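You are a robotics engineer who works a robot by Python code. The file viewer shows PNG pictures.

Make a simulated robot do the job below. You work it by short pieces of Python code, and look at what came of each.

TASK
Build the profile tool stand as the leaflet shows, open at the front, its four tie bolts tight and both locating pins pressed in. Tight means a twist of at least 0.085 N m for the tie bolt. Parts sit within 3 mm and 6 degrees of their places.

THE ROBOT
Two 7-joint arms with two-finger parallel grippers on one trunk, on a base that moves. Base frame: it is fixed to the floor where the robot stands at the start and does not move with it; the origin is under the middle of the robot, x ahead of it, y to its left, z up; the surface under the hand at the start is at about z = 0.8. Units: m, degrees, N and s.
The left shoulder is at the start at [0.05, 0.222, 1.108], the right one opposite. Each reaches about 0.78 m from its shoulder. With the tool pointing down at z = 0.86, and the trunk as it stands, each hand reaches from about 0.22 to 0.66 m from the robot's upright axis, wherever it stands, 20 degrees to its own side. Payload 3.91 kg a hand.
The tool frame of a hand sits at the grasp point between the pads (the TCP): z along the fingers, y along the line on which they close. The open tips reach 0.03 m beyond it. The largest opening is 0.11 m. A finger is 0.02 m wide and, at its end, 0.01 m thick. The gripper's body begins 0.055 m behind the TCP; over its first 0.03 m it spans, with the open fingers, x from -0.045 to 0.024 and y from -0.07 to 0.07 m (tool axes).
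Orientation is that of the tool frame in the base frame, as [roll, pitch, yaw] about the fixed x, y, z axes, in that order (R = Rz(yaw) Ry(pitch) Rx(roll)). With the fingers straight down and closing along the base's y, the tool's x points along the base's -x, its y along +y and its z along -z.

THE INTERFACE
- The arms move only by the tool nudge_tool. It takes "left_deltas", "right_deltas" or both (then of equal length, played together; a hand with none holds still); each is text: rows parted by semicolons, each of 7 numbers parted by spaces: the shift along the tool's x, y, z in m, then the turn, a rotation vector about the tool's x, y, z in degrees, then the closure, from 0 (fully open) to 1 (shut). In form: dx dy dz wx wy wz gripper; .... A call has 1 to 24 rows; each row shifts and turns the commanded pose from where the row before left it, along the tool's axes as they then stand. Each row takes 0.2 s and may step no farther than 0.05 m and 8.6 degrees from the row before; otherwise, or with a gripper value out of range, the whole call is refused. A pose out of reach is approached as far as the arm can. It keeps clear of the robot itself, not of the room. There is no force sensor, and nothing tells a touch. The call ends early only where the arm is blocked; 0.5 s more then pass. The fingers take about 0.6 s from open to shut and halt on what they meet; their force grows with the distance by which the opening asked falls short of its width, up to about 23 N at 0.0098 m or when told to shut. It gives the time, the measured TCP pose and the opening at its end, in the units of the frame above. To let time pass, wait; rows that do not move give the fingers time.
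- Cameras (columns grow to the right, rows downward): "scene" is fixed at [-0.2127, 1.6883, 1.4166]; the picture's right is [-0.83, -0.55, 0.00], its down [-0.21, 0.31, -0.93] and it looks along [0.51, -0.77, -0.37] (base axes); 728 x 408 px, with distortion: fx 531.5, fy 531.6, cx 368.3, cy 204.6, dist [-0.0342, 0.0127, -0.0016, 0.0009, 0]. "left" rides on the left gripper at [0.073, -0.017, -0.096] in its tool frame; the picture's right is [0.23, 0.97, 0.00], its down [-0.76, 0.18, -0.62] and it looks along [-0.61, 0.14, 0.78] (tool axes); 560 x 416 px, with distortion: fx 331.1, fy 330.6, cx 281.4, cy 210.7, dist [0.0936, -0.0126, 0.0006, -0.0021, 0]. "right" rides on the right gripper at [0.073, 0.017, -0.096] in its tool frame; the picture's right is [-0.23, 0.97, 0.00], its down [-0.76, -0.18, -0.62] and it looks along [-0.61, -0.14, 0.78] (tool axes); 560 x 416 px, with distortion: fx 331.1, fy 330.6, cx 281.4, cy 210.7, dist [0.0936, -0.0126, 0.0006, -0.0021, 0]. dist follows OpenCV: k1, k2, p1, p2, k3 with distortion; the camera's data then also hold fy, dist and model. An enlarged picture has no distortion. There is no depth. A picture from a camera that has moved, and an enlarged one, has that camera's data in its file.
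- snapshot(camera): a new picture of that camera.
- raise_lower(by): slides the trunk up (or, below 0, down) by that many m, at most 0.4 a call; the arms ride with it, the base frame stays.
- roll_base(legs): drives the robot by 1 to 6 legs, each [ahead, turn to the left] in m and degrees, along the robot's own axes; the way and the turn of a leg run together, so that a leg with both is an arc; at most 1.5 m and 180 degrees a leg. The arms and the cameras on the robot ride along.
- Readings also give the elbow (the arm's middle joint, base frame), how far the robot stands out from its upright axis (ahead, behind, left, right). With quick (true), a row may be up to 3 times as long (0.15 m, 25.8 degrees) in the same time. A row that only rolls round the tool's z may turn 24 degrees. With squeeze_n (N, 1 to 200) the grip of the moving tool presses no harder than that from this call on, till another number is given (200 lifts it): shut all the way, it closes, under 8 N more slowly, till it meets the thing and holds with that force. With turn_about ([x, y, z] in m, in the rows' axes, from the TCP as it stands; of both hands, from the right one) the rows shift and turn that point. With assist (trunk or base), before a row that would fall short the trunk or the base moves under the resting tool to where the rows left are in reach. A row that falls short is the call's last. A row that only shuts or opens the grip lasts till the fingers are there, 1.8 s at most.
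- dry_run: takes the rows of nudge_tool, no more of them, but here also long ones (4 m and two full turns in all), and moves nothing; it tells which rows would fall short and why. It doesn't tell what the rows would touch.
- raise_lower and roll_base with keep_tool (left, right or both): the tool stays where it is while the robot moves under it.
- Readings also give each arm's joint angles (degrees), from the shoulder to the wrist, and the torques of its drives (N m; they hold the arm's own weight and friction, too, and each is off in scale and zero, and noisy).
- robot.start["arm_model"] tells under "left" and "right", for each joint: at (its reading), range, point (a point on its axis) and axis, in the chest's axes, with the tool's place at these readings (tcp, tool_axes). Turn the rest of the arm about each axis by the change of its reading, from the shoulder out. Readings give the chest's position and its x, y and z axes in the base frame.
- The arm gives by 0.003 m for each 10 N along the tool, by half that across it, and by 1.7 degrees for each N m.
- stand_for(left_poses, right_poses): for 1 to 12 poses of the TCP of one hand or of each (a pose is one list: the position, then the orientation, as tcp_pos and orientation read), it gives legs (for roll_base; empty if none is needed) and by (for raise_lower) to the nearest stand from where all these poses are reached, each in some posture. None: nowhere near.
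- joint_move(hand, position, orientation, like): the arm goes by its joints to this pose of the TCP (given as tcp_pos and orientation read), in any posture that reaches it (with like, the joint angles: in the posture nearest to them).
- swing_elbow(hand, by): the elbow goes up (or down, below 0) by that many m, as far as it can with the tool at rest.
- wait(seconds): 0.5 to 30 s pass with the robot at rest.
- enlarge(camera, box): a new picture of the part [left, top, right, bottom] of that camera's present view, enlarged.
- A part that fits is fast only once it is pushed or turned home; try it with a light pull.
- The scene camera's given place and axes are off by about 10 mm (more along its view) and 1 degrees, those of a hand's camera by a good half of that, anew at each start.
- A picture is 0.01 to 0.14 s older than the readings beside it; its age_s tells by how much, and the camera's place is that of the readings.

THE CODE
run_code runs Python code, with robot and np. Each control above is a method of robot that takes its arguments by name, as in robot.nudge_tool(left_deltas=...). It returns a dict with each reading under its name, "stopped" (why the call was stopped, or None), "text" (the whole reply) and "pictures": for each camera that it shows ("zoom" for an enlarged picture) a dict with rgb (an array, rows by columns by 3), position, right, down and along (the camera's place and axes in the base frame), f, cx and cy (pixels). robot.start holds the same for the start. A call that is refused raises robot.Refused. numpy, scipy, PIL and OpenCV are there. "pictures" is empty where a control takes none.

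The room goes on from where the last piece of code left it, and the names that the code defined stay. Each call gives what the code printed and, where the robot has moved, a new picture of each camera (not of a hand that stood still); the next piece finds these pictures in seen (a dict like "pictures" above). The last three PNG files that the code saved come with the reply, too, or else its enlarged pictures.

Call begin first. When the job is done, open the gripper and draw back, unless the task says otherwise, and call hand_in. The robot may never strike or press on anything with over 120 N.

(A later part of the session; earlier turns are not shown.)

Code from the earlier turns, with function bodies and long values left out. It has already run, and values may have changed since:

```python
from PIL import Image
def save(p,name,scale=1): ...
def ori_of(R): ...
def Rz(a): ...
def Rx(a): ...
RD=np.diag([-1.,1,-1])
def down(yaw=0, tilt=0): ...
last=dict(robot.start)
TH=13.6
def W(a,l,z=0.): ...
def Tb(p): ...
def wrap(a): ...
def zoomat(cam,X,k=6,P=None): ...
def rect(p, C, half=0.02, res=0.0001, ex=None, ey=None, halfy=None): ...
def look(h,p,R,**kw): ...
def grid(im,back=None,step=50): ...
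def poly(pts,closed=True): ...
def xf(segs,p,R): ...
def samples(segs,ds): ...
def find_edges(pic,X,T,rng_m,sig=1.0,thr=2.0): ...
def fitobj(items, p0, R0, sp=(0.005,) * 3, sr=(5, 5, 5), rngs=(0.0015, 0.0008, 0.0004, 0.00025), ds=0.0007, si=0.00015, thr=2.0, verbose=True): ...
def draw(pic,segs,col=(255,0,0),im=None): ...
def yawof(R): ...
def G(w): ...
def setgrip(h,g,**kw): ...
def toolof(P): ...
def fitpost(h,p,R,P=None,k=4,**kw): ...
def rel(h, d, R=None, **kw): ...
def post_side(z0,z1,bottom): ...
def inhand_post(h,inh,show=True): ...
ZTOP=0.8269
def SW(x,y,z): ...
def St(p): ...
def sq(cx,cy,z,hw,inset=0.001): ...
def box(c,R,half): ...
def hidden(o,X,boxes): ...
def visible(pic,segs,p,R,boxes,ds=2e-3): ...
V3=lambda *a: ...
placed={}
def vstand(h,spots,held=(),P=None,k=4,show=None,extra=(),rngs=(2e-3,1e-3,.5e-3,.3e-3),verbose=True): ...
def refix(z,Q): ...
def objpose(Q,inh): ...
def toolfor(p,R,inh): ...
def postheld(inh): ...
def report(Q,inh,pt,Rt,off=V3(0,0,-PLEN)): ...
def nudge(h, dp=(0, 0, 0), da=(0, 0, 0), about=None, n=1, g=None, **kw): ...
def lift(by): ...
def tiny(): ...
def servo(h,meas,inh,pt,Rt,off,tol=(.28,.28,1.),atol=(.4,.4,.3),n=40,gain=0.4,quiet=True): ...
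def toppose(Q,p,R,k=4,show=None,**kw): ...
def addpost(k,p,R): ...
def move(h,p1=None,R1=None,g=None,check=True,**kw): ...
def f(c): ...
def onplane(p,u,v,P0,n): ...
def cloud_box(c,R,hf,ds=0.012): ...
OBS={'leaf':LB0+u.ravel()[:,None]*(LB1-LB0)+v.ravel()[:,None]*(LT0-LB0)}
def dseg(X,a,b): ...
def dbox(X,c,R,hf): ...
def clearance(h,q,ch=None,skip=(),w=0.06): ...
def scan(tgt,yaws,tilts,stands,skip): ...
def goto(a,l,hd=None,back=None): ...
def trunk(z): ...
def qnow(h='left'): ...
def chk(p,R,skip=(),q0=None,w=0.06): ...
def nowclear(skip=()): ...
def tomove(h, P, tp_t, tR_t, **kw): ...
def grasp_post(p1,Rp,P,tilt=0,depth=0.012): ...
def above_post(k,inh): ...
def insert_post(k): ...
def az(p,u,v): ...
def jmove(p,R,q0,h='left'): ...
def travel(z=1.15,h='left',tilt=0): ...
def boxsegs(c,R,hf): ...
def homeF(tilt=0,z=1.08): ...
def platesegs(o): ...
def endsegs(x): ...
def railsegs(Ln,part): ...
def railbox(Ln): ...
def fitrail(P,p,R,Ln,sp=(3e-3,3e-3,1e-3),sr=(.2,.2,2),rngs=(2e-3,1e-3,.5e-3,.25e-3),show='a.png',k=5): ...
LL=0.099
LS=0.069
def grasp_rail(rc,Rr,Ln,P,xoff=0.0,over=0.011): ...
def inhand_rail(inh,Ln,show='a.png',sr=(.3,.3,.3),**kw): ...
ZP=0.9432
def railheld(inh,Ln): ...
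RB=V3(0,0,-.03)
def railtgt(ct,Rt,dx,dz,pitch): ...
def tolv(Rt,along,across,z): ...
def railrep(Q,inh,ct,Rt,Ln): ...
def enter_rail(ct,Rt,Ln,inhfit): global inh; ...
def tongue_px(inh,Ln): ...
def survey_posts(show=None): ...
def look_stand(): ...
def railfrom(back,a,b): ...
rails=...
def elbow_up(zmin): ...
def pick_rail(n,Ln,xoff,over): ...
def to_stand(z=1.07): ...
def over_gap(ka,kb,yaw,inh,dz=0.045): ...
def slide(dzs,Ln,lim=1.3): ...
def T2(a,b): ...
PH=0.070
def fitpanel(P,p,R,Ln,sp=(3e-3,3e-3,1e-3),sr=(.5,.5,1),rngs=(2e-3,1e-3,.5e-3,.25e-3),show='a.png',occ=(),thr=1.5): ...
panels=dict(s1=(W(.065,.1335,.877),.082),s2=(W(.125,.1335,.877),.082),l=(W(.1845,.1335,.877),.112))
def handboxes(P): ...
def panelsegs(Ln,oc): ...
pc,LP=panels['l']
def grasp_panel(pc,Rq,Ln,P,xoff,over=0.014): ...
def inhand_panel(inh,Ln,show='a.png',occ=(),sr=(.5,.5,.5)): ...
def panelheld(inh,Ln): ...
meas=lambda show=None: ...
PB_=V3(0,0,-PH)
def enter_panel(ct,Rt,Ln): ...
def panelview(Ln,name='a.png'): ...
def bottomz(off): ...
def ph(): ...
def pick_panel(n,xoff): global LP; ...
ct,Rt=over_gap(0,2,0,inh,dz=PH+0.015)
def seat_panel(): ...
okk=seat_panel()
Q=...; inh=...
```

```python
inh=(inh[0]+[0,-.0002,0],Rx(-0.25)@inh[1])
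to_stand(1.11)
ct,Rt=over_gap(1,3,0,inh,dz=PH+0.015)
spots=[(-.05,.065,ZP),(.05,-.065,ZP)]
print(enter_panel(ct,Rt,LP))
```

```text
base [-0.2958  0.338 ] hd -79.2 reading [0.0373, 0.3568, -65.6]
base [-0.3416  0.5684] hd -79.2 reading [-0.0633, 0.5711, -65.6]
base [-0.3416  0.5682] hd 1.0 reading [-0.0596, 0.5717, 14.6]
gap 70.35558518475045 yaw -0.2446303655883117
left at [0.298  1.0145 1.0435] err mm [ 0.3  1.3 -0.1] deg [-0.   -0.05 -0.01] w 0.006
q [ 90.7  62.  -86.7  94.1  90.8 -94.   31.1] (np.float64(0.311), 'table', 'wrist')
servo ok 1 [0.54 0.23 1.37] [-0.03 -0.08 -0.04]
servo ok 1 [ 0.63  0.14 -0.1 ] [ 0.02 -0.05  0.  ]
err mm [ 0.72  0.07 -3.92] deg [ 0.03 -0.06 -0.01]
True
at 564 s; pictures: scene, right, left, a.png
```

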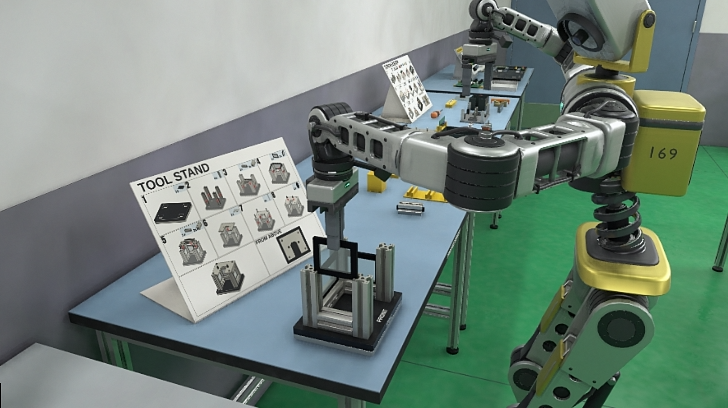

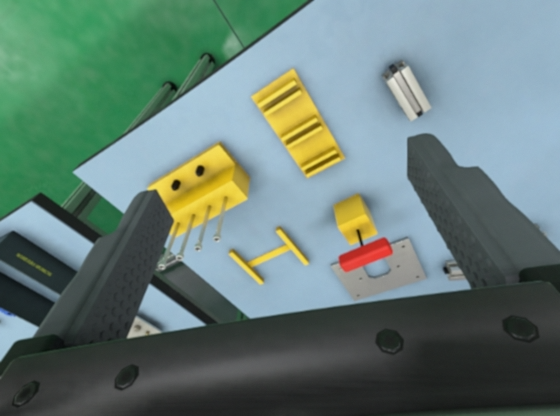

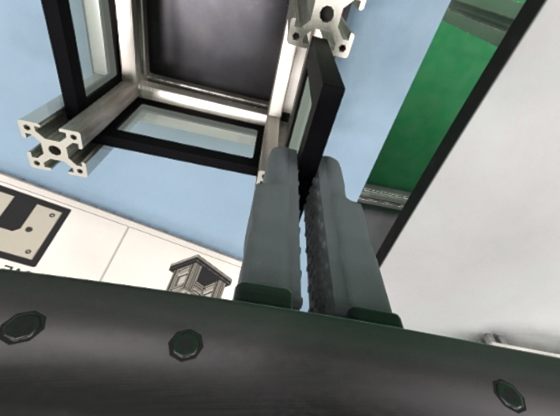

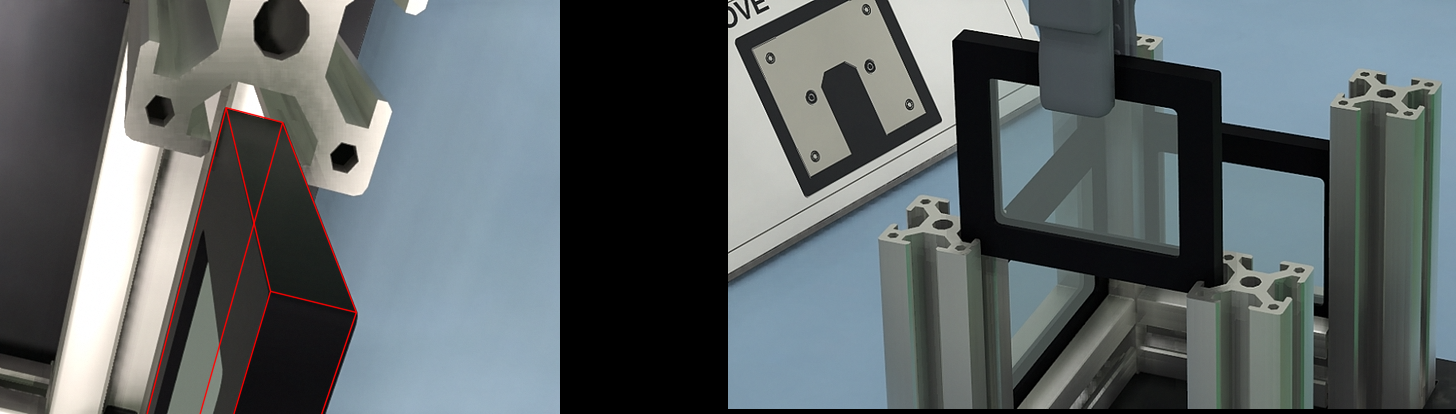

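```python
okk=seat_panel(); print(okk)
if okk:
    placed['panel_left']=dict(boxes=[box(V3(0,.065,.885),np.eye(3),[.041,.0045,.036])])
    Q=look_stand(); Image.fromarray(Q['rgb']).save('b.png')
    travel(1.12); goto(-0.24,0.30,-75)
    move('left',W(.28,.22,1.10),down(TH,0)); move('left',W(.42,.27,1.06),down(TH,0)); trunk(1.14)
    PA=look('left',W(.48,.30,0.97),down(TH-13,0)); nowclear()
    im,back=rect(PA,W(0.55,0.315,0.831),0.12,2.5e-4,halfy=0.08); Image.fromarray(grid(im,step=100)).save('a.png')
```

```text
0.9141 [-179.9, -0.1, -166.6]
0.8894 [-179.9, -0.1, -166.6]
0.8603 [-179.9, -0.1, -166.6]
panel top [  0.8   65.17 929.9 ]
panel top [  0.82  65.24 923.35]
panel top [  0.83  65.28 921.08]
width 0.0113
width 0.0264
True
fit: n 109 / 109 med|e| mm 0.019 in0.1: 0.98 moved [ 0.12 -0.75  0.26] [-0.01  0.   -0.  ]
top [-49.93 -65.15 943.57] [ 0.05 -0.03 -0.14]
top [-50.13  65.15 943.21] [-0.05 -0.02 -0.04]
top [ 50.11 -64.98 942.92] [ 0.   -0.09  0.04]
top [ 50.25  64.69 942.93] [-0.02 -0.1  -0.07]
[[-49.8695 -50.1239  49.9484  50.0902]
 [-65.2385  65.1576 -64.9155  64.5991]]
base [-0.342  0.568] hd -69.1 reading [-0.0643, 0.572, -55.5]
base [-0.2383  0.3001] hd -68.8 reading [0.102, 0.333, -55.2]
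base [-0.2383  0.3003] hd -75.2 reading [0.0989, 0.3298, -61.6]
left at [0.6227 0.3755 1.1011] err mm [-1.1 -1.8  1.1] deg [0.17 0.14 0.3 ] w 0.11
left at [0.7508 0.4616 1.0578] err mm [ 2.7  2.8 -2.2] deg [-0.17 -0.14 -0.  ] w 0.11
left at [0.7988 0.5029 0.9697] err mm [-0.6  0.9 -0.3] deg [-0.5  0.4 -0.3] w 0.11
q [ 82.9 110.8 -82.1  74.1  92.7 -92.   25.2] (np.float64(0.106), 'r6', 'fing')
at 589 s; pictures: scene, right, left, c.png, b.png, a.png
```

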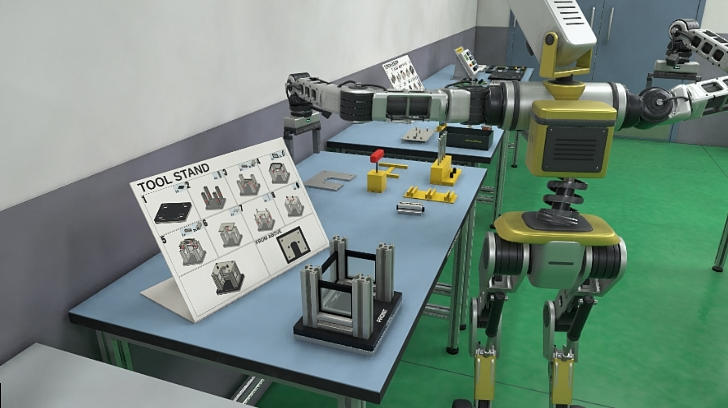

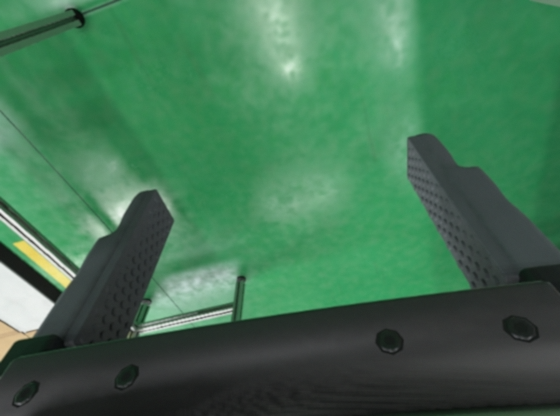

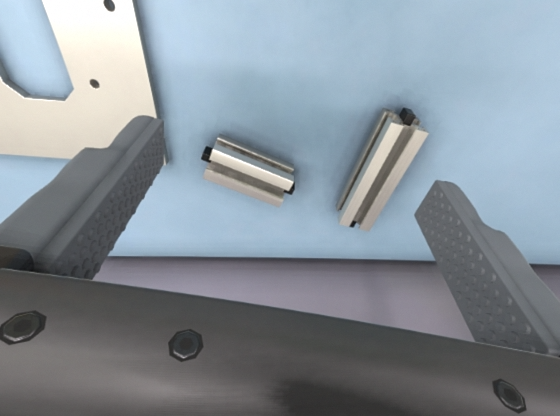

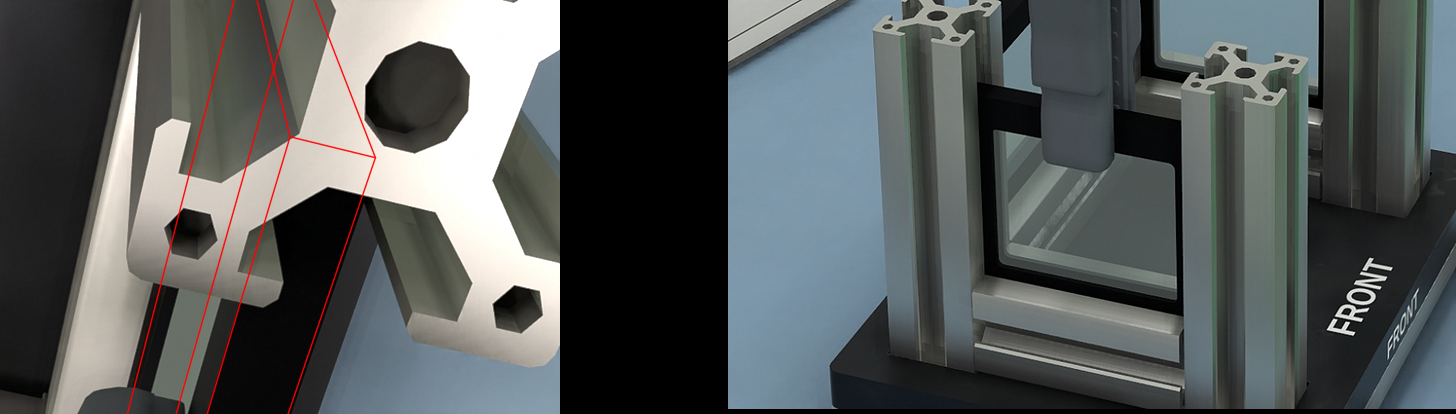

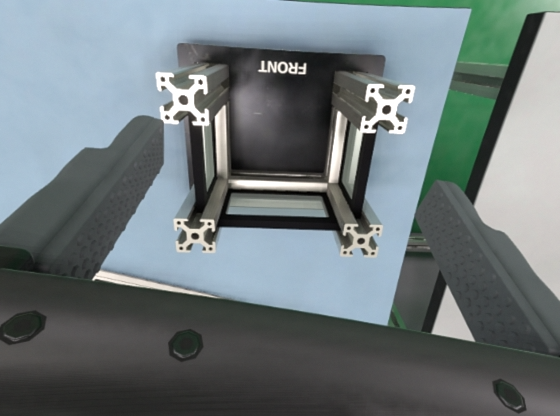

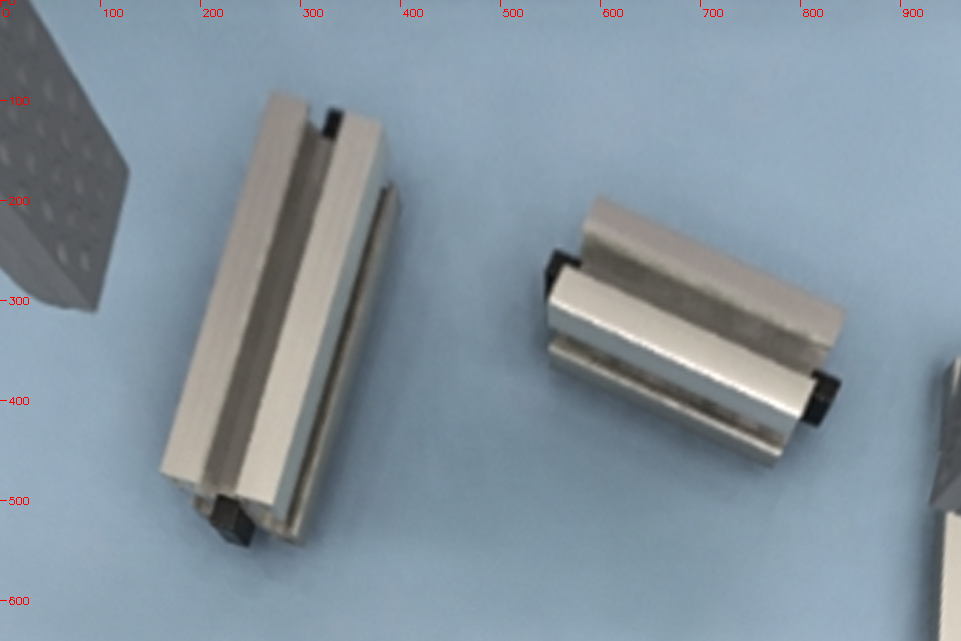

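```python
rails['r6']=railfrom(back,(219,487),(328,108)); rails['r5']=railfrom(back,(575,251),(822,363))
for n in('r5','r6'): print(Tb(rails[n][0]),wrap(yawof(rails[n][1])-TH))
OBS.pop('r5'); OBS.pop('r6')
trunk(1.11)
chk(rails['r6'][0]+[0,0,.017],rails['r6'][1]@RD); chk(rails['r5'][0]+[0,0,.017],rails['r5'][1]@RD)
inh=pick_rail('r6',LL,0.0105,0.013)
```

```text
[0.5533 0.2604 0.831 ] -114.39150214369991
[0.5556 0.3666 0.831 ] -16.045179463421988
ik [ 59.  93. -97.  31. 125. -73.  -9.] err 0.0 margin 29.0 (np.float64(0.058), 'wall', 'body')
ik [ 65.  85. -86.  34. 106. -77. -93.] err 0.0 margin 32.0 (np.float64(0.049), 'wall', 'body')
left at [0.8443 0.586  0.8888] err mm [ 2.1  0.8 -2.2] deg [0.3  0.09 0.24] w 0.06
q [ 81.3 102.3 -96.5  44.1 101.8 -81.   -0.2] (np.float64(0.07), 'wall', 'body')
fit: n 370 / 384 med|e| mm 0.023 in0.1: 0.83 moved [-1.84  1.36 -0.96] [-0.03 -0.07 -0.08]
[0.5542 0.3684 0.83  ] -16.121477347508232
left at [0.8447 0.5861 0.8495] err mm [-1.  -0.5  1.4] deg [ 0.41 -0.03 -0.24] w 0.0482
q [  81.7   99.3 -108.7   41.   111.5  -73.8   -2.8] (np.float64(0.069), 'wall', 'body')
fit: n 356 / 375 med|e| mm 0.021 in0.1: 0.81 moved [0.29 0.36 0.5 ] [ 0.07 -0.11 -0.1 ]
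to go [-0.4  0.7  1.8]
fit: n 356 / 375 med|e| mm 0.019 in0.1: 0.81 moved [-0.21 -0.83  1.02] [0.05 0.1  0.03]
to go [-0.5  0.6  0.6]
width 0.0351
width 0.0293
fit: n 343 / 358 med|e| mm 0.019 in0.1: 0.79 moved [-0.   -0.57 -0.04] [0.01 0.01 0.05]
left at [0.8443 0.5874 0.8877] err mm [0.  1.6 0.5] deg [0. 0. 0.] w 0.0293
fit: n 345 / 357 med|e| mm 0.019 in0.1: 0.86 moved [-0.04 -0.02  0.05] [0.   0.03 0.01]
in tool [-10.92  -0.14  17.34] rot [ 0.32 -0.04 -0.18]
at 596 s; pictures: scene, right, left, b.png, a.png
```

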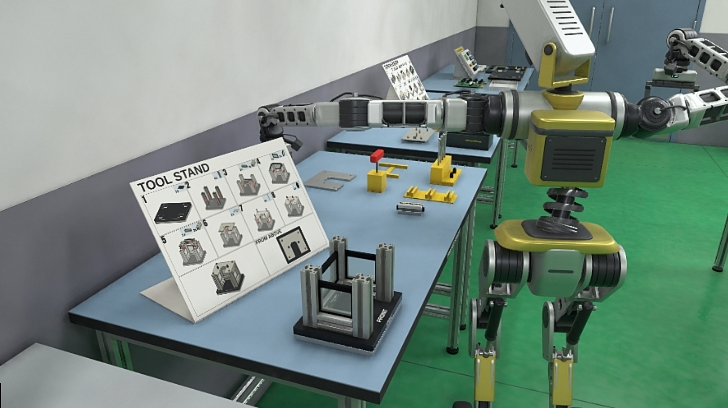

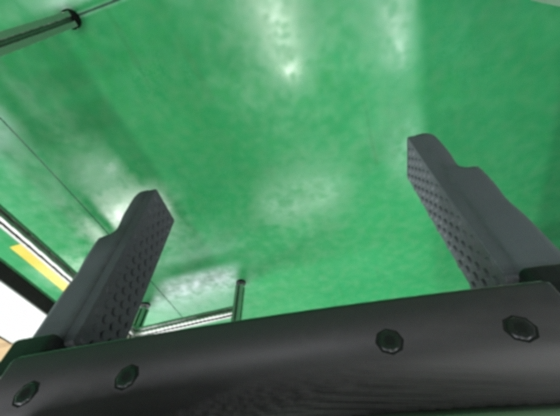

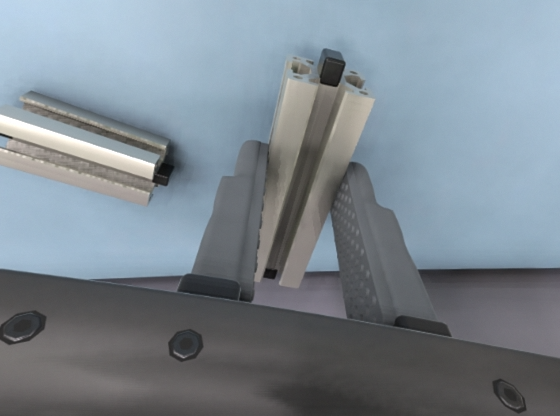

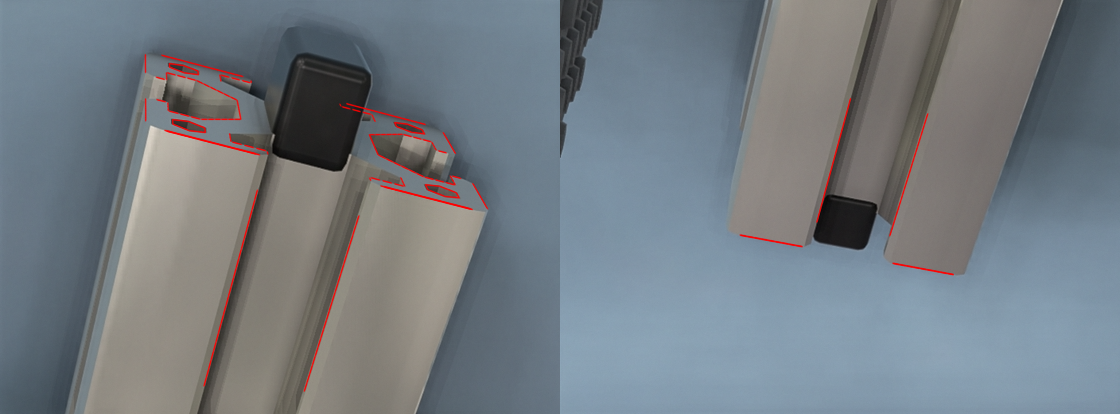

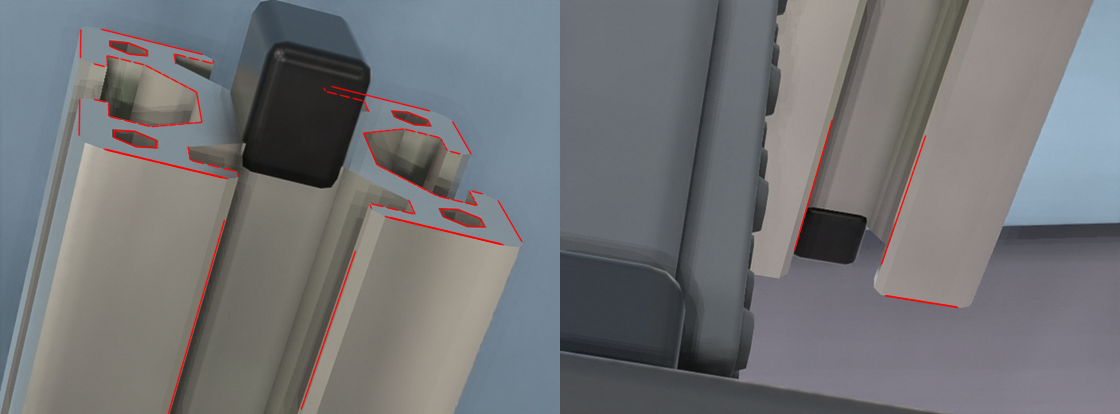

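```python
move('left',W(.50,.30,0.97)); homeF(z=1.05); goto(-0.34,0.57,0); inh=inhand_rail(inh,LL,show=None)
ct,Rt=over_gap(3,2,0,inh)
spots=[(-.05,-.065,ZP),(.05,.065,ZP),(-.065,0,ZTOP)]
meas=lambda show=None: vstand('left',spots,railheld(inh,LL),verbose=bool(show),show=show)
okk=enter_rail(ct,Rt,LL,lambda i: inhand_rail(i,LL,show=None,sr=(1,1,.5))); print(okk)
def rz(): Q=meas(); p,R=objpose(Q,inh); print('rail top',(St(p)*1000).round(2),tongue_px(inh,Ln_)); return p[2]
Ln_=LL
if okk:
    z0=rz(); lift(-0.007); z0=rz(); lift(-(z0-0.952)); z0=rz()
save(zoomat('scene',SW(.05,0,.93),6),'b.png')
```

```text
left at [0.8171 0.5067 0.9702] err mm [-1.7 -0.   0.2] deg [0. 0. 0.] w 0.0293
left at [0.8171 0.5053 0.9516] err mm [ 0.  -1.4 -0.7] deg [0. 0. 0.] w 0.0293
left at [0.6057 0.4046 1.0533] err mm [-1.3  0.5  3.3] deg [ 0.19 -0.12 -0.2 ] w 0.0293
left at [0.5412 0.2126 1.1301] err mm [ 1.1 -0.4  0.1] deg [-0.05 -0.09  0.1 ] w 0.0293
[  97.1   80.7  -74.2  125.   104.5 -107.9   76.8]
base [-0.2368  0.3016] hd -68.8 reading [0.1005, 0.3343, -55.2]
base [-0.3413  0.5663] hd -68.7 reading [-0.0613, 0.5655, -55.1]
base [-0.3411  0.5662] hd -1.3 reading [-0.0613, 0.5701, 12.3]
fit: n 349 / 356 med|e| mm 0.014 in0.1: 0.93 moved [ 0.02  0.01 -0.03] [-0.03  0.01 -0.03]
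in tool [-10.94  -0.14  17.37] rot [ 0.34 -0.01 -0.16]
gap 99.51474122529976 yaw -90.06269532305909
left at [0.3585 0.9735 1.002 ] err mm [-1.5  1.3 -3.6] deg [-0.05  0.13  0.17] w 0.0293
q [ 82.   52.8 -81.2  86.5  84.9 -91.9 -55.4] (np.float64(0.229), 'leaf', 'fing')
left at [0.3593 0.971  0.9999] err mm [-0.5 -0.4  0.8] deg [ 0.05 -0.39 -0.4 ] w 0.0293
servo ok 3 [0.19 0.26 0.26] [-0.13 -0.2   0.08]
fit: n 340 / 357 med|e| mm 0.021 in0.1: 0.94 moved [0.03 0.   0.07] [-0.01  0.21 -0.04]
in tool [-10.94  -0.11  17.3 ] rot [ 0.54  0.02 -0.11]
 near/far bottom (along,across,z): [array([-50.18,   0.24,   1.72]), array([48.73,  0.29, -2.46])]
servo ok 1 [-0.28  0.32  0.16] [-0.08 -0.01  0.08]
fit: n 339 / 356 med|e| mm 0.023 in0.1: 0.94 moved [ 0.03 -0.01 -0.01] [-0.01  0.02 -0.  ]
in tool [-10.96  -0.08  17.31] rot [ 0.56  0.02 -0.11]
 near/far bottom (along,across,z): [array([-48.94,  -0.08,  -2.52]), array([49.97, -0.01, -6.74])]
servo ok 3 [-0.27  0.11 -0.06] [0.25 0.22 0.09]
fit: n 336 / 356 med|e| mm 0.026 in0.1: 0.92 moved [-0.01  0.    0.03] [-0.02  0.03 -0.  ]
in tool [-10.95  -0.1   17.28] rot [ 0.6   0.01 -0.1 ]
 near/far bottom (along,across,z): [array([-49.61,  -0.37,  -4.63]), array([49.39, -0.22, -5.05])]
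True
rail top [ 49.86  -0.17 968.36] (array([-1.5067, -1.5242]), np.float64(578.0))
rail top [ 49.81  -0.19 961.62] (array([-1.6363, -1.4641]), np.float64(540.0))
rail top [ 49.77  -0.03 951.92] (array([-1.3721, -1.6633]), np.float64(635.0))
at 622 s; pictures: scene, right, left, b.png
```

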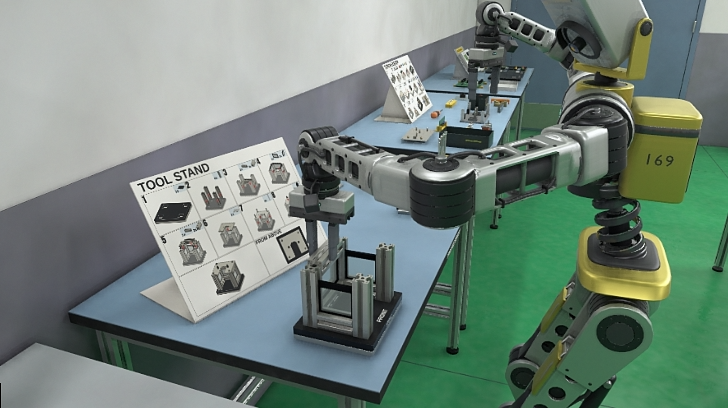

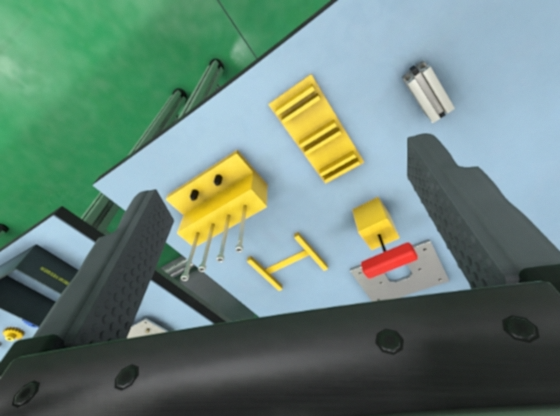

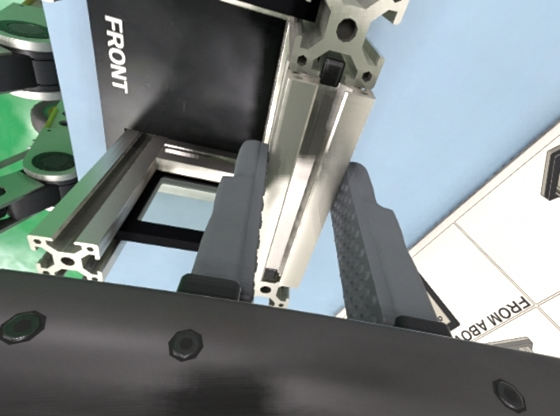

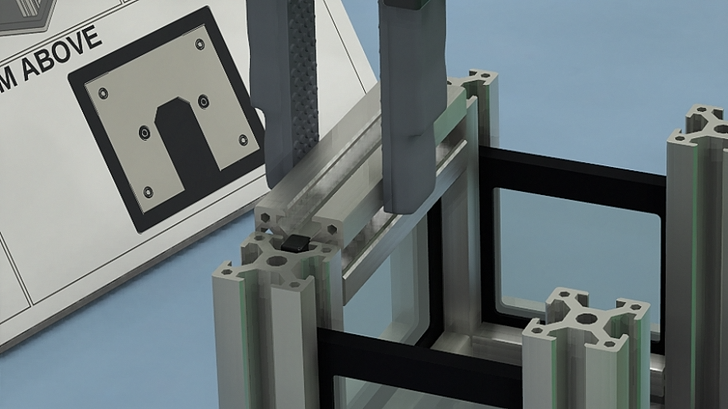

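```python
def seat_upper(z0):
    for tgt in(0.947,0.9435):
        lift(-(z0-tgt)); z0=rz()
        if z0>tgt+0.0015: print('caught'); return False
    lift(-(z0-0.9423+0.001)); z0=rz(); return z0<0.9438
okk=seat_upper(z0); print(okk)
save(zoomat('scene',SW(.05,0,.93),6),'b.png')
```

```text
rail top [ 49.83   0.05 946.82] (array([ 0.3409, -2.6349]), np.float64(1263.0))
rail top [ 49.95   0.03 944.08] (array([ 1.3435, -0.7022]), np.float64(3068.0))
rail top [ 50.1   -0.02 942.7 ] (array([ 1.348, -0.57 ]), np.float64(2957.0))
True
at 624 s; pictures: scene, right, left, b.png
```

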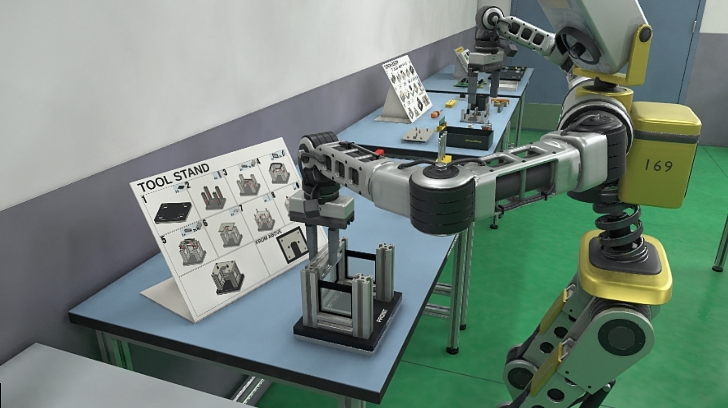

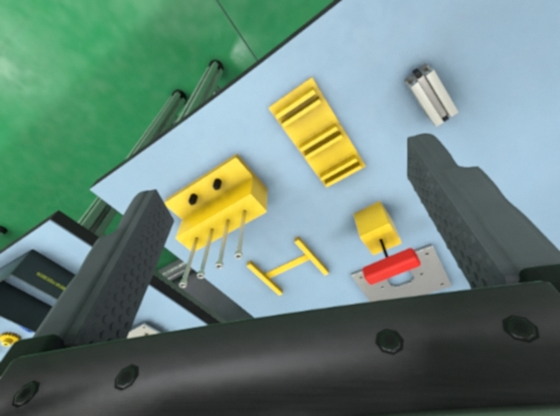

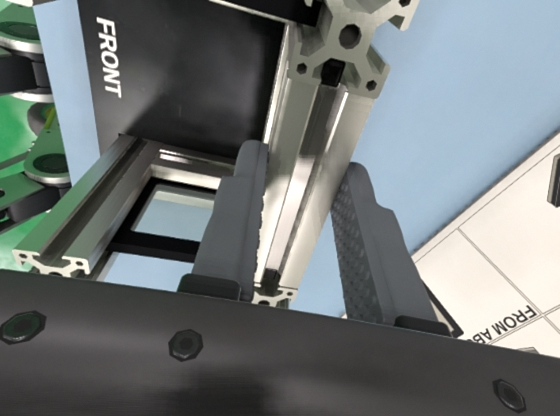

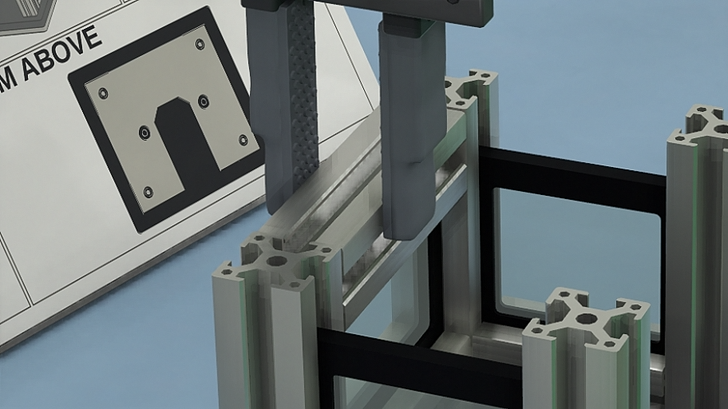

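```python
def release_rail(name,bx):
    lift(0.0007); setgrip('left',G(0.034)); setgrip('left',G(0.046)); lift(0.03); trunk(1.21); rel('left',[0,0,.03]); placed[name]=dict(boxes=[bx])
release_rail('urail_back',box(V3(.05,0,.9265),np.eye(3),[.0155,.05,.0155]))
Q=look_stand()
move('left',W(.08,.80,1.08),down(TH-5),verbose=False); goto(-0.32,0.45,-55)
inh=pick_rail('r3',LS,0.0,0.013)
to_stand(); inh=inhand_rail(inh,LS,show=None)
ct,Rt=over_gap(0,2,0,inh); Ln_=LS
spots=[(-.05,-.065,ZP),(.05,.065,ZP),(0.0,-.095,ZTOP)]
meas=lambda show=None: vstand('left',spots,railheld(inh,LS),verbose=bool(show),show=show)
Q=meas('a.png'); report(Q,inh,SW(ct[0],ct[1],ZP+0.045),Rt,RB)
```

```text
width 0.0343
width 0.0462
left at [0.3577 0.9711 1.0279] err mm [-2.8 -1.4  0.4] deg [0. 0. 0.] w 0.0462
fit: n 109 / 110 med|e| mm 0.025 in0.1: 0.96 moved [ 0.48 -0.81  0.17] [-0.01  0.    0.02]
top [-49.85 -65.27 943.47] [ 0.05 -0.03 -0.12]
top [-50.12  65.09 943.32] [-0.04 -0.02 -0.02]
top [ 50.15 -65.04 942.97] [ 0.01 -0.07  0.05]
top [ 50.37  64.76 942.81] [-0.07 -0.13 -0.09]
[[-49.8136 -50.1068  50.0178  50.1411]
 [-65.3302  65.1286 -64.9826  64.6216]]
base [-0.3417  0.5646] hd -77.8 reading [-0.0646, 0.5674, -64.2]
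base [-0.3152  0.4525] hd -77.4 reading [-0.0117, 0.463, -63.8]
base [-0.3152  0.4529] hd -55.2 reading [-0.0108, 0.4612, -41.6]
left at [0.4675 0.4002 0.8911] err mm [ 0.5 -1.4  0.1] deg [ 0.2  -0.25 -0.34] w 0.0605
q [ 66.9  60.5 -86.4 108.6  73.6 -78.2 111.3] (np.float64(0.101), 'key', 'body')
fit: n 382 / 389 med|e| mm 0.026 in0.1: 0.83 moved [-1.11 -0.89  0.71] [ 0.03 -0.07  0.44]
[0.1469 0.2817 0.8317] 7.382071406361149
left at [0.481  0.4073 0.8477] err mm [-1.1  0.8 -0.5] deg [-0.31  0.28  0.01] w 0.0484
q [ 62.2  59.1 -87.5 102.   71.2 -72.2 108.2] (np.float64(0.087), 'key', 'body')
fit: n 362 / 374 med|e| mm 0.023 in0.1: 0.85 moved [ 1.58  1.51 -0.69] [0.02 0.05 0.  ]
to go [-0.3  0.4 -0.8]
width 0.0354
width 0.0291
fit: n 359 / 365 med|e| mm 0.019 in0.1: 0.85 moved [ 0.23 -0.45  0.03] [-0.01  0.08  0.34]
left at [0.4821 0.4065 0.8871] err mm [ 1.3 -0.8 -0.5] deg [0. 0. 0.] w 0.0291
fit: n 355 / 365 med|e| mm 0.021 in0.1: 0.86 moved [-0.02 -0.01  0.05] [-0.03  0.04  0.  ]
in tool [-0.55 -0.18 16.06] rot [-0.08 -0.19 -0.37]
base [-0.316   0.4525] hd -79.3 reading [-0.0126, 0.4638, -65.7]
base [-0.3387  0.571 ] hd -79.5 reading [-0.0576, 0.5719, -65.9]
base [-0.3388  0.5707] hd -0.6 reading [-0.0614, 0.5742, 13.0]
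fit: n 361 / 365 med|e| mm 0.020 in0.1: 0.95 moved [-0.04  0.01  0.07] [-0.12 -0.01 -0.06]
in tool [-0.52 -0.16 15.98] rot [ 0.04 -0.17 -0.3 ]
gap 69.83197840979484 yaw 0.19950861465615616
left at [0.3278 0.8852 1.0048] err mm [-1.2 -1.4  0.6] deg [-0.27 -0.34 -0.04] w 0.0291
q [ 78.1  48.6 -77.6 102.4  83.2 -94.7  53. ] (np.float64(0.268), 'leaf', 'fing')
fit: n 353 / 364 med|e| mm 0.039 in0.1: 0.81 moved [-0.55  0.2   0.2 ] [ 0.06 -0.02  0.06]
err mm [-1.09 -1.49  1.14] deg [-0.4  -0.24 -0.1 ]
at 658 s; pictures: scene, right, left, b.png, a.png
```

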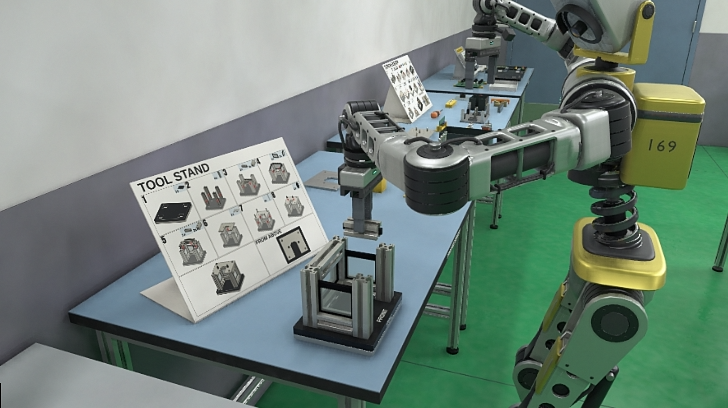

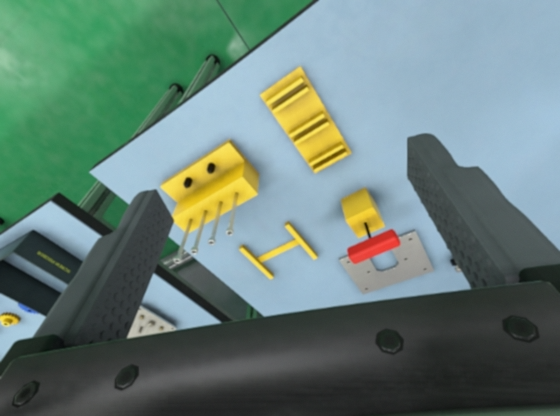

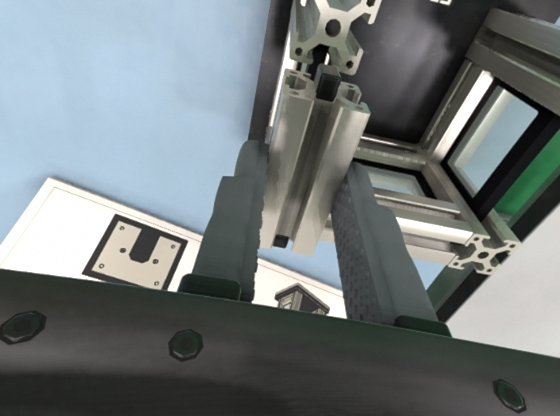

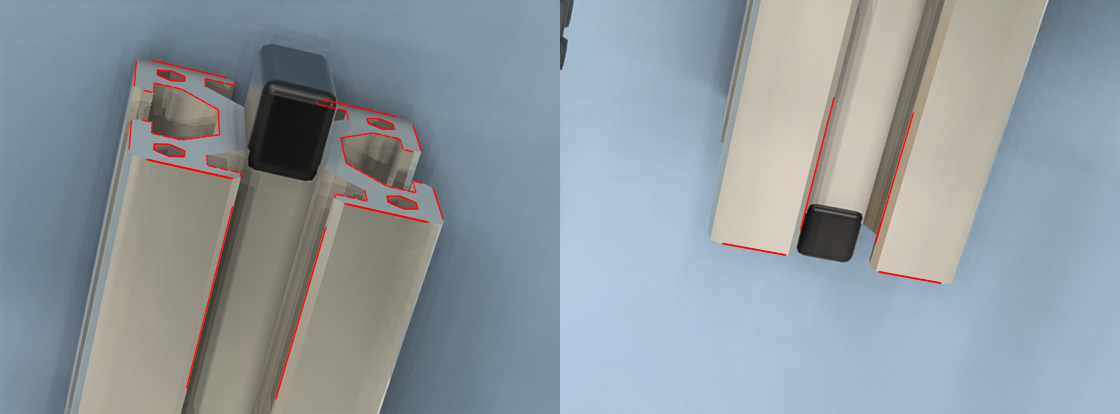

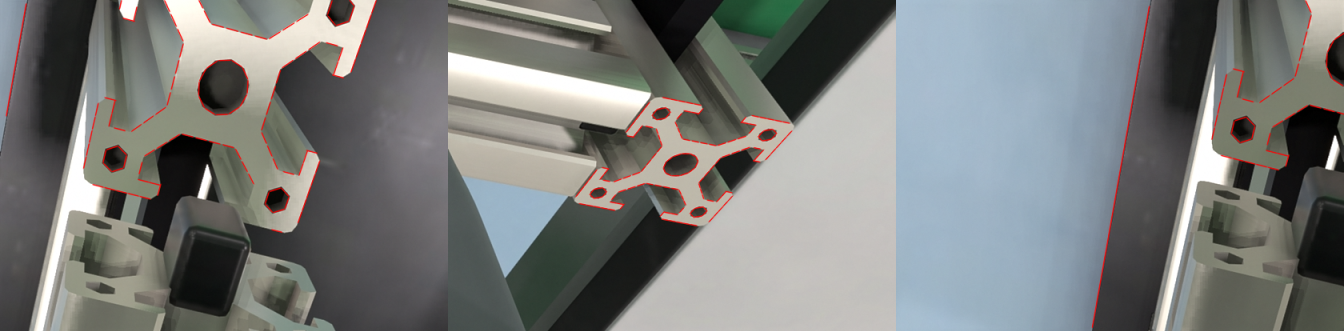

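```python
def do_upper(name,bx):
    okk=enter_rail(ct,Rt,LS,lambda i: inhand_rail(i,LS,show=None,sr=(1,1,.5))); print(okk)
    if not okk: return False
    z0=rz(); lift(-0.007); z1=rz()
    if z0-z1<0.005: print('tongue caught'); return False
    lift(-(z1-0.952)); z0=rz()
    if not seat_upper(z0): return False
    save(zoomat('scene',SW(ct[0],ct[1],.93),6),'b.png'); release_rail(name,bx); return True
print(do_upper('urail_right',box(V3(0,-.065,.9265),np.eye(3),[.035,.0155,.0155])))
```

```text
left at [0.3314 0.8866 0.9984] err mm [ 0.5 -0.6  0.8] deg [-0.03  0.61 -0.11] w 0.0291
servo ok 3 [-0.11  0.36 -0.54] [-0.11 -0.05 -0.06]
fit: n 349 / 363 med|e| mm 0.023 in0.1: 0.89 moved [ 0.01 -0.   -0.06] [ 0.09 -0.    0.02]
in tool [-0.53 -0.16 16.04] rot [-0.04 -0.19 -0.33]
 near/far bottom (along,across,z): [array([-35.25,   0.44,   2.27]), array([33.62,  0.4 , -2.  ])]
servo ok 1 [-0.19 -0.16 -0.38] [-0.07 -0.12 -0.05]
fit: n 353 / 365 med|e| mm 0.021 in0.1: 0.90 moved [ 0.01  0.   -0.04] [0.07 0.   0.01]
in tool [-0.54 -0.17 16.08] rot [-0.11 -0.21 -0.34]
 near/far bottom (along,across,z): [array([-33.74,  -0.16,  -1.67]), array([35.13, -0.21, -5.84])]
servo ok 3 [0.44 0.29 0.09] [-0.19  0.24 -0.07]
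fit: n 349 / 365 med|e| mm 0.022 in0.1: 0.88 moved [-0.01  0.01  0.01] [-0.06 -0.01 -0.03]
in tool [-0.54 -0.15 16.07] rot [-0.04 -0.2  -0.31]
 near/far bottom (along,across,z): [array([-34.06,   0.33,  -4.55]), array([34.94,  0.22, -4.84])]
True
rail top [  0.67 -64.75 968.5 ] (array([-1.9002,  0.9443]), np.float64(1241.0))
rail top [  0.63 -64.77 961.99] (array([-1.8751,  0.9543]), np.float64(1309.0))
rail top [  0.6  -65.04 951.95] (array([-1.6197,  0.7991]), np.float64(1616.0))
rail top [  0.73 -64.98 947.17] (array([-0.8407,  0.4185]), np.float64(2071.0))
rail top [  0.78 -64.93 943.26] (array([0.2089, 0.0602]), np.float64(4762.0))
rail top [  0.82 -65.18 942.5 ] (array([0.6261, 0.2662]), np.float64(3442.0))
width 0.0343
width 0.0463
left at [0.3279 0.8873 1.0201] err mm [-1.   0.8 -2.4] deg [-0.  -0.  -0.1] w 0.0463
True
at 672 s; pictures: scene, left, b.png
```

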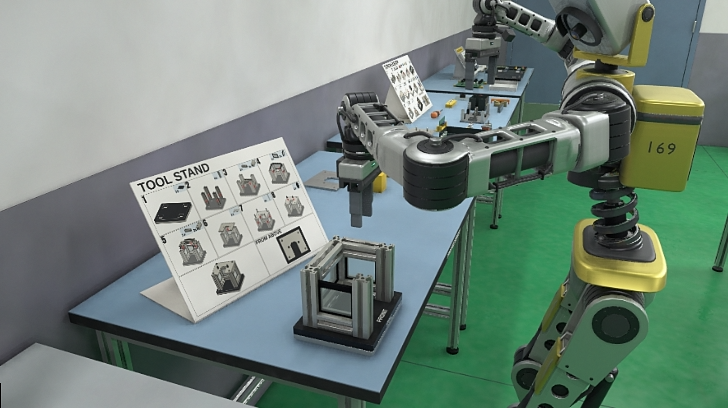

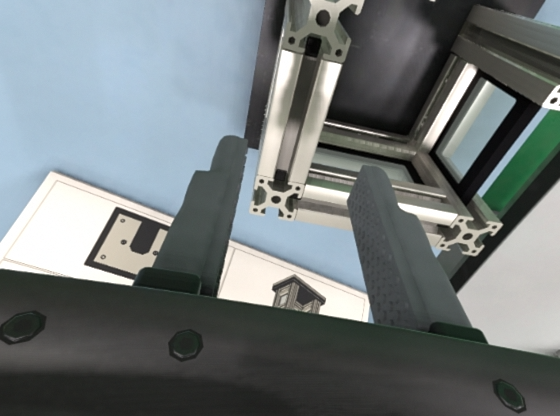

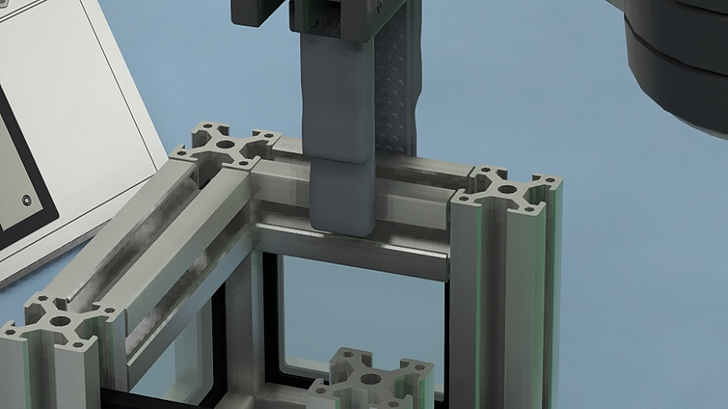

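```python
Q=look_stand()
travel(1.12); goto(-0.24,0.30,-75)
move('left',W(.28,.22,1.10),down(TH-40,0)); move('left',W(.44,.27,1.08),down(TH-80,0)); trunk(1.11); nowclear()
inh=pick_rail('r5',LS,0.0,0.013)
```

```text
fit: n 67 / 67 med|e| mm 0.018 in0.1: 0.99 moved [-1.34 -0.34 -0.1 ] [ 0.   -0.   -0.01]
top [-49.71 -65.24 943.41] [ 0.05 -0.03 -0.09]
top [-50.05  65.1  943.48] [-0.04  0.01  0.  ]
top [ 50.42 -64.98 942.79] [-0.02  0.07  0.03]
top [ 50.5   64.85 942.68] [-0.06 -0.11 -0.07]
[[-49.6782 -50.009   50.1783  50.1938]
 [-65.2906  65.1946 -64.8844  64.6653]]
base [-0.338   0.5711] hd -69.7 reading [-0.0579, 0.5718, -56.1]
base [-0.2388  0.3025] hd -69.7 reading [0.0998, 0.3358, -56.1]
base [-0.2391  0.3026] hd -75.1 reading [0.1006, 0.3347, -61.5]
left at [0.6242 0.3774 1.1028] err mm [0.4 0.1 2.8] deg [-0.36  0.18  0.1 ] w 0.1098
left at [0.7677 0.4652 1.0786] err mm [ 0.2  1.7 -1.4] deg [ 0.24  0.21 -0.2 ] w 0.1098
q [ 83.1 111.4 -75.7  85.4  91.6 -98.3 -30.7] (np.float64(0.084), 'key', 'fing')
left at [0.8823 0.4952 0.8913] err mm [-0.4 -0.3  0.3] deg [-0.14 -0.18 -0.11] w 0.0599
q [ 65.8  87.2 -72.2  33.7  94.7 -85.4 -93.5] (np.float64(0.045), 'wall', 'body')
fit: n 381 / 389 med|e| mm 0.019 in0.1: 0.94 moved [-0.12  1.08  0.77] [-0.    0.05 -0.32]
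[0.5534 0.2615 0.8318] -114.70653309732383
left at [0.8785 0.4815 0.8502] err mm [-0.2 -0.5  2.1] deg [ 0.05 -0.13  0.22] w 0.0479
q [ 58.1  85.7 -75.4  35.1 102.9 -78.2 -91.9] (np.float64(0.051), 'wall', 'body')
fit: n 354 / 375 med|e| mm 0.024 in0.1: 0.94 moved [-0.53  0.54 -0.73] [-0.04  0.1   0.02]
to go [-0.5 -0.3  0.8]
width 0.0351
width 0.0293
fit: n 346 / 363 med|e| mm 0.027 in0.1: 0.94 moved [ 0.11 -0.02 -0.04] [-0.    0.04 -0.  ]
left at [0.8785 0.4838 0.8884] err mm [ 0.1  2.2 -1.8] deg [-0.1   0.02 -0.  ] w 0.0293
fit: n 346 / 364 med|e| mm 0.023 in0.1: 0.94 moved [ 0.02 -0.03 -0.04] [-0.02 -0.03  0.02]
in tool [-0.57 -0.11 17.85] rot [ 0.22 -0.11  0.22]
at 694 s; pictures: scene, right, left, b.png, a.png
```

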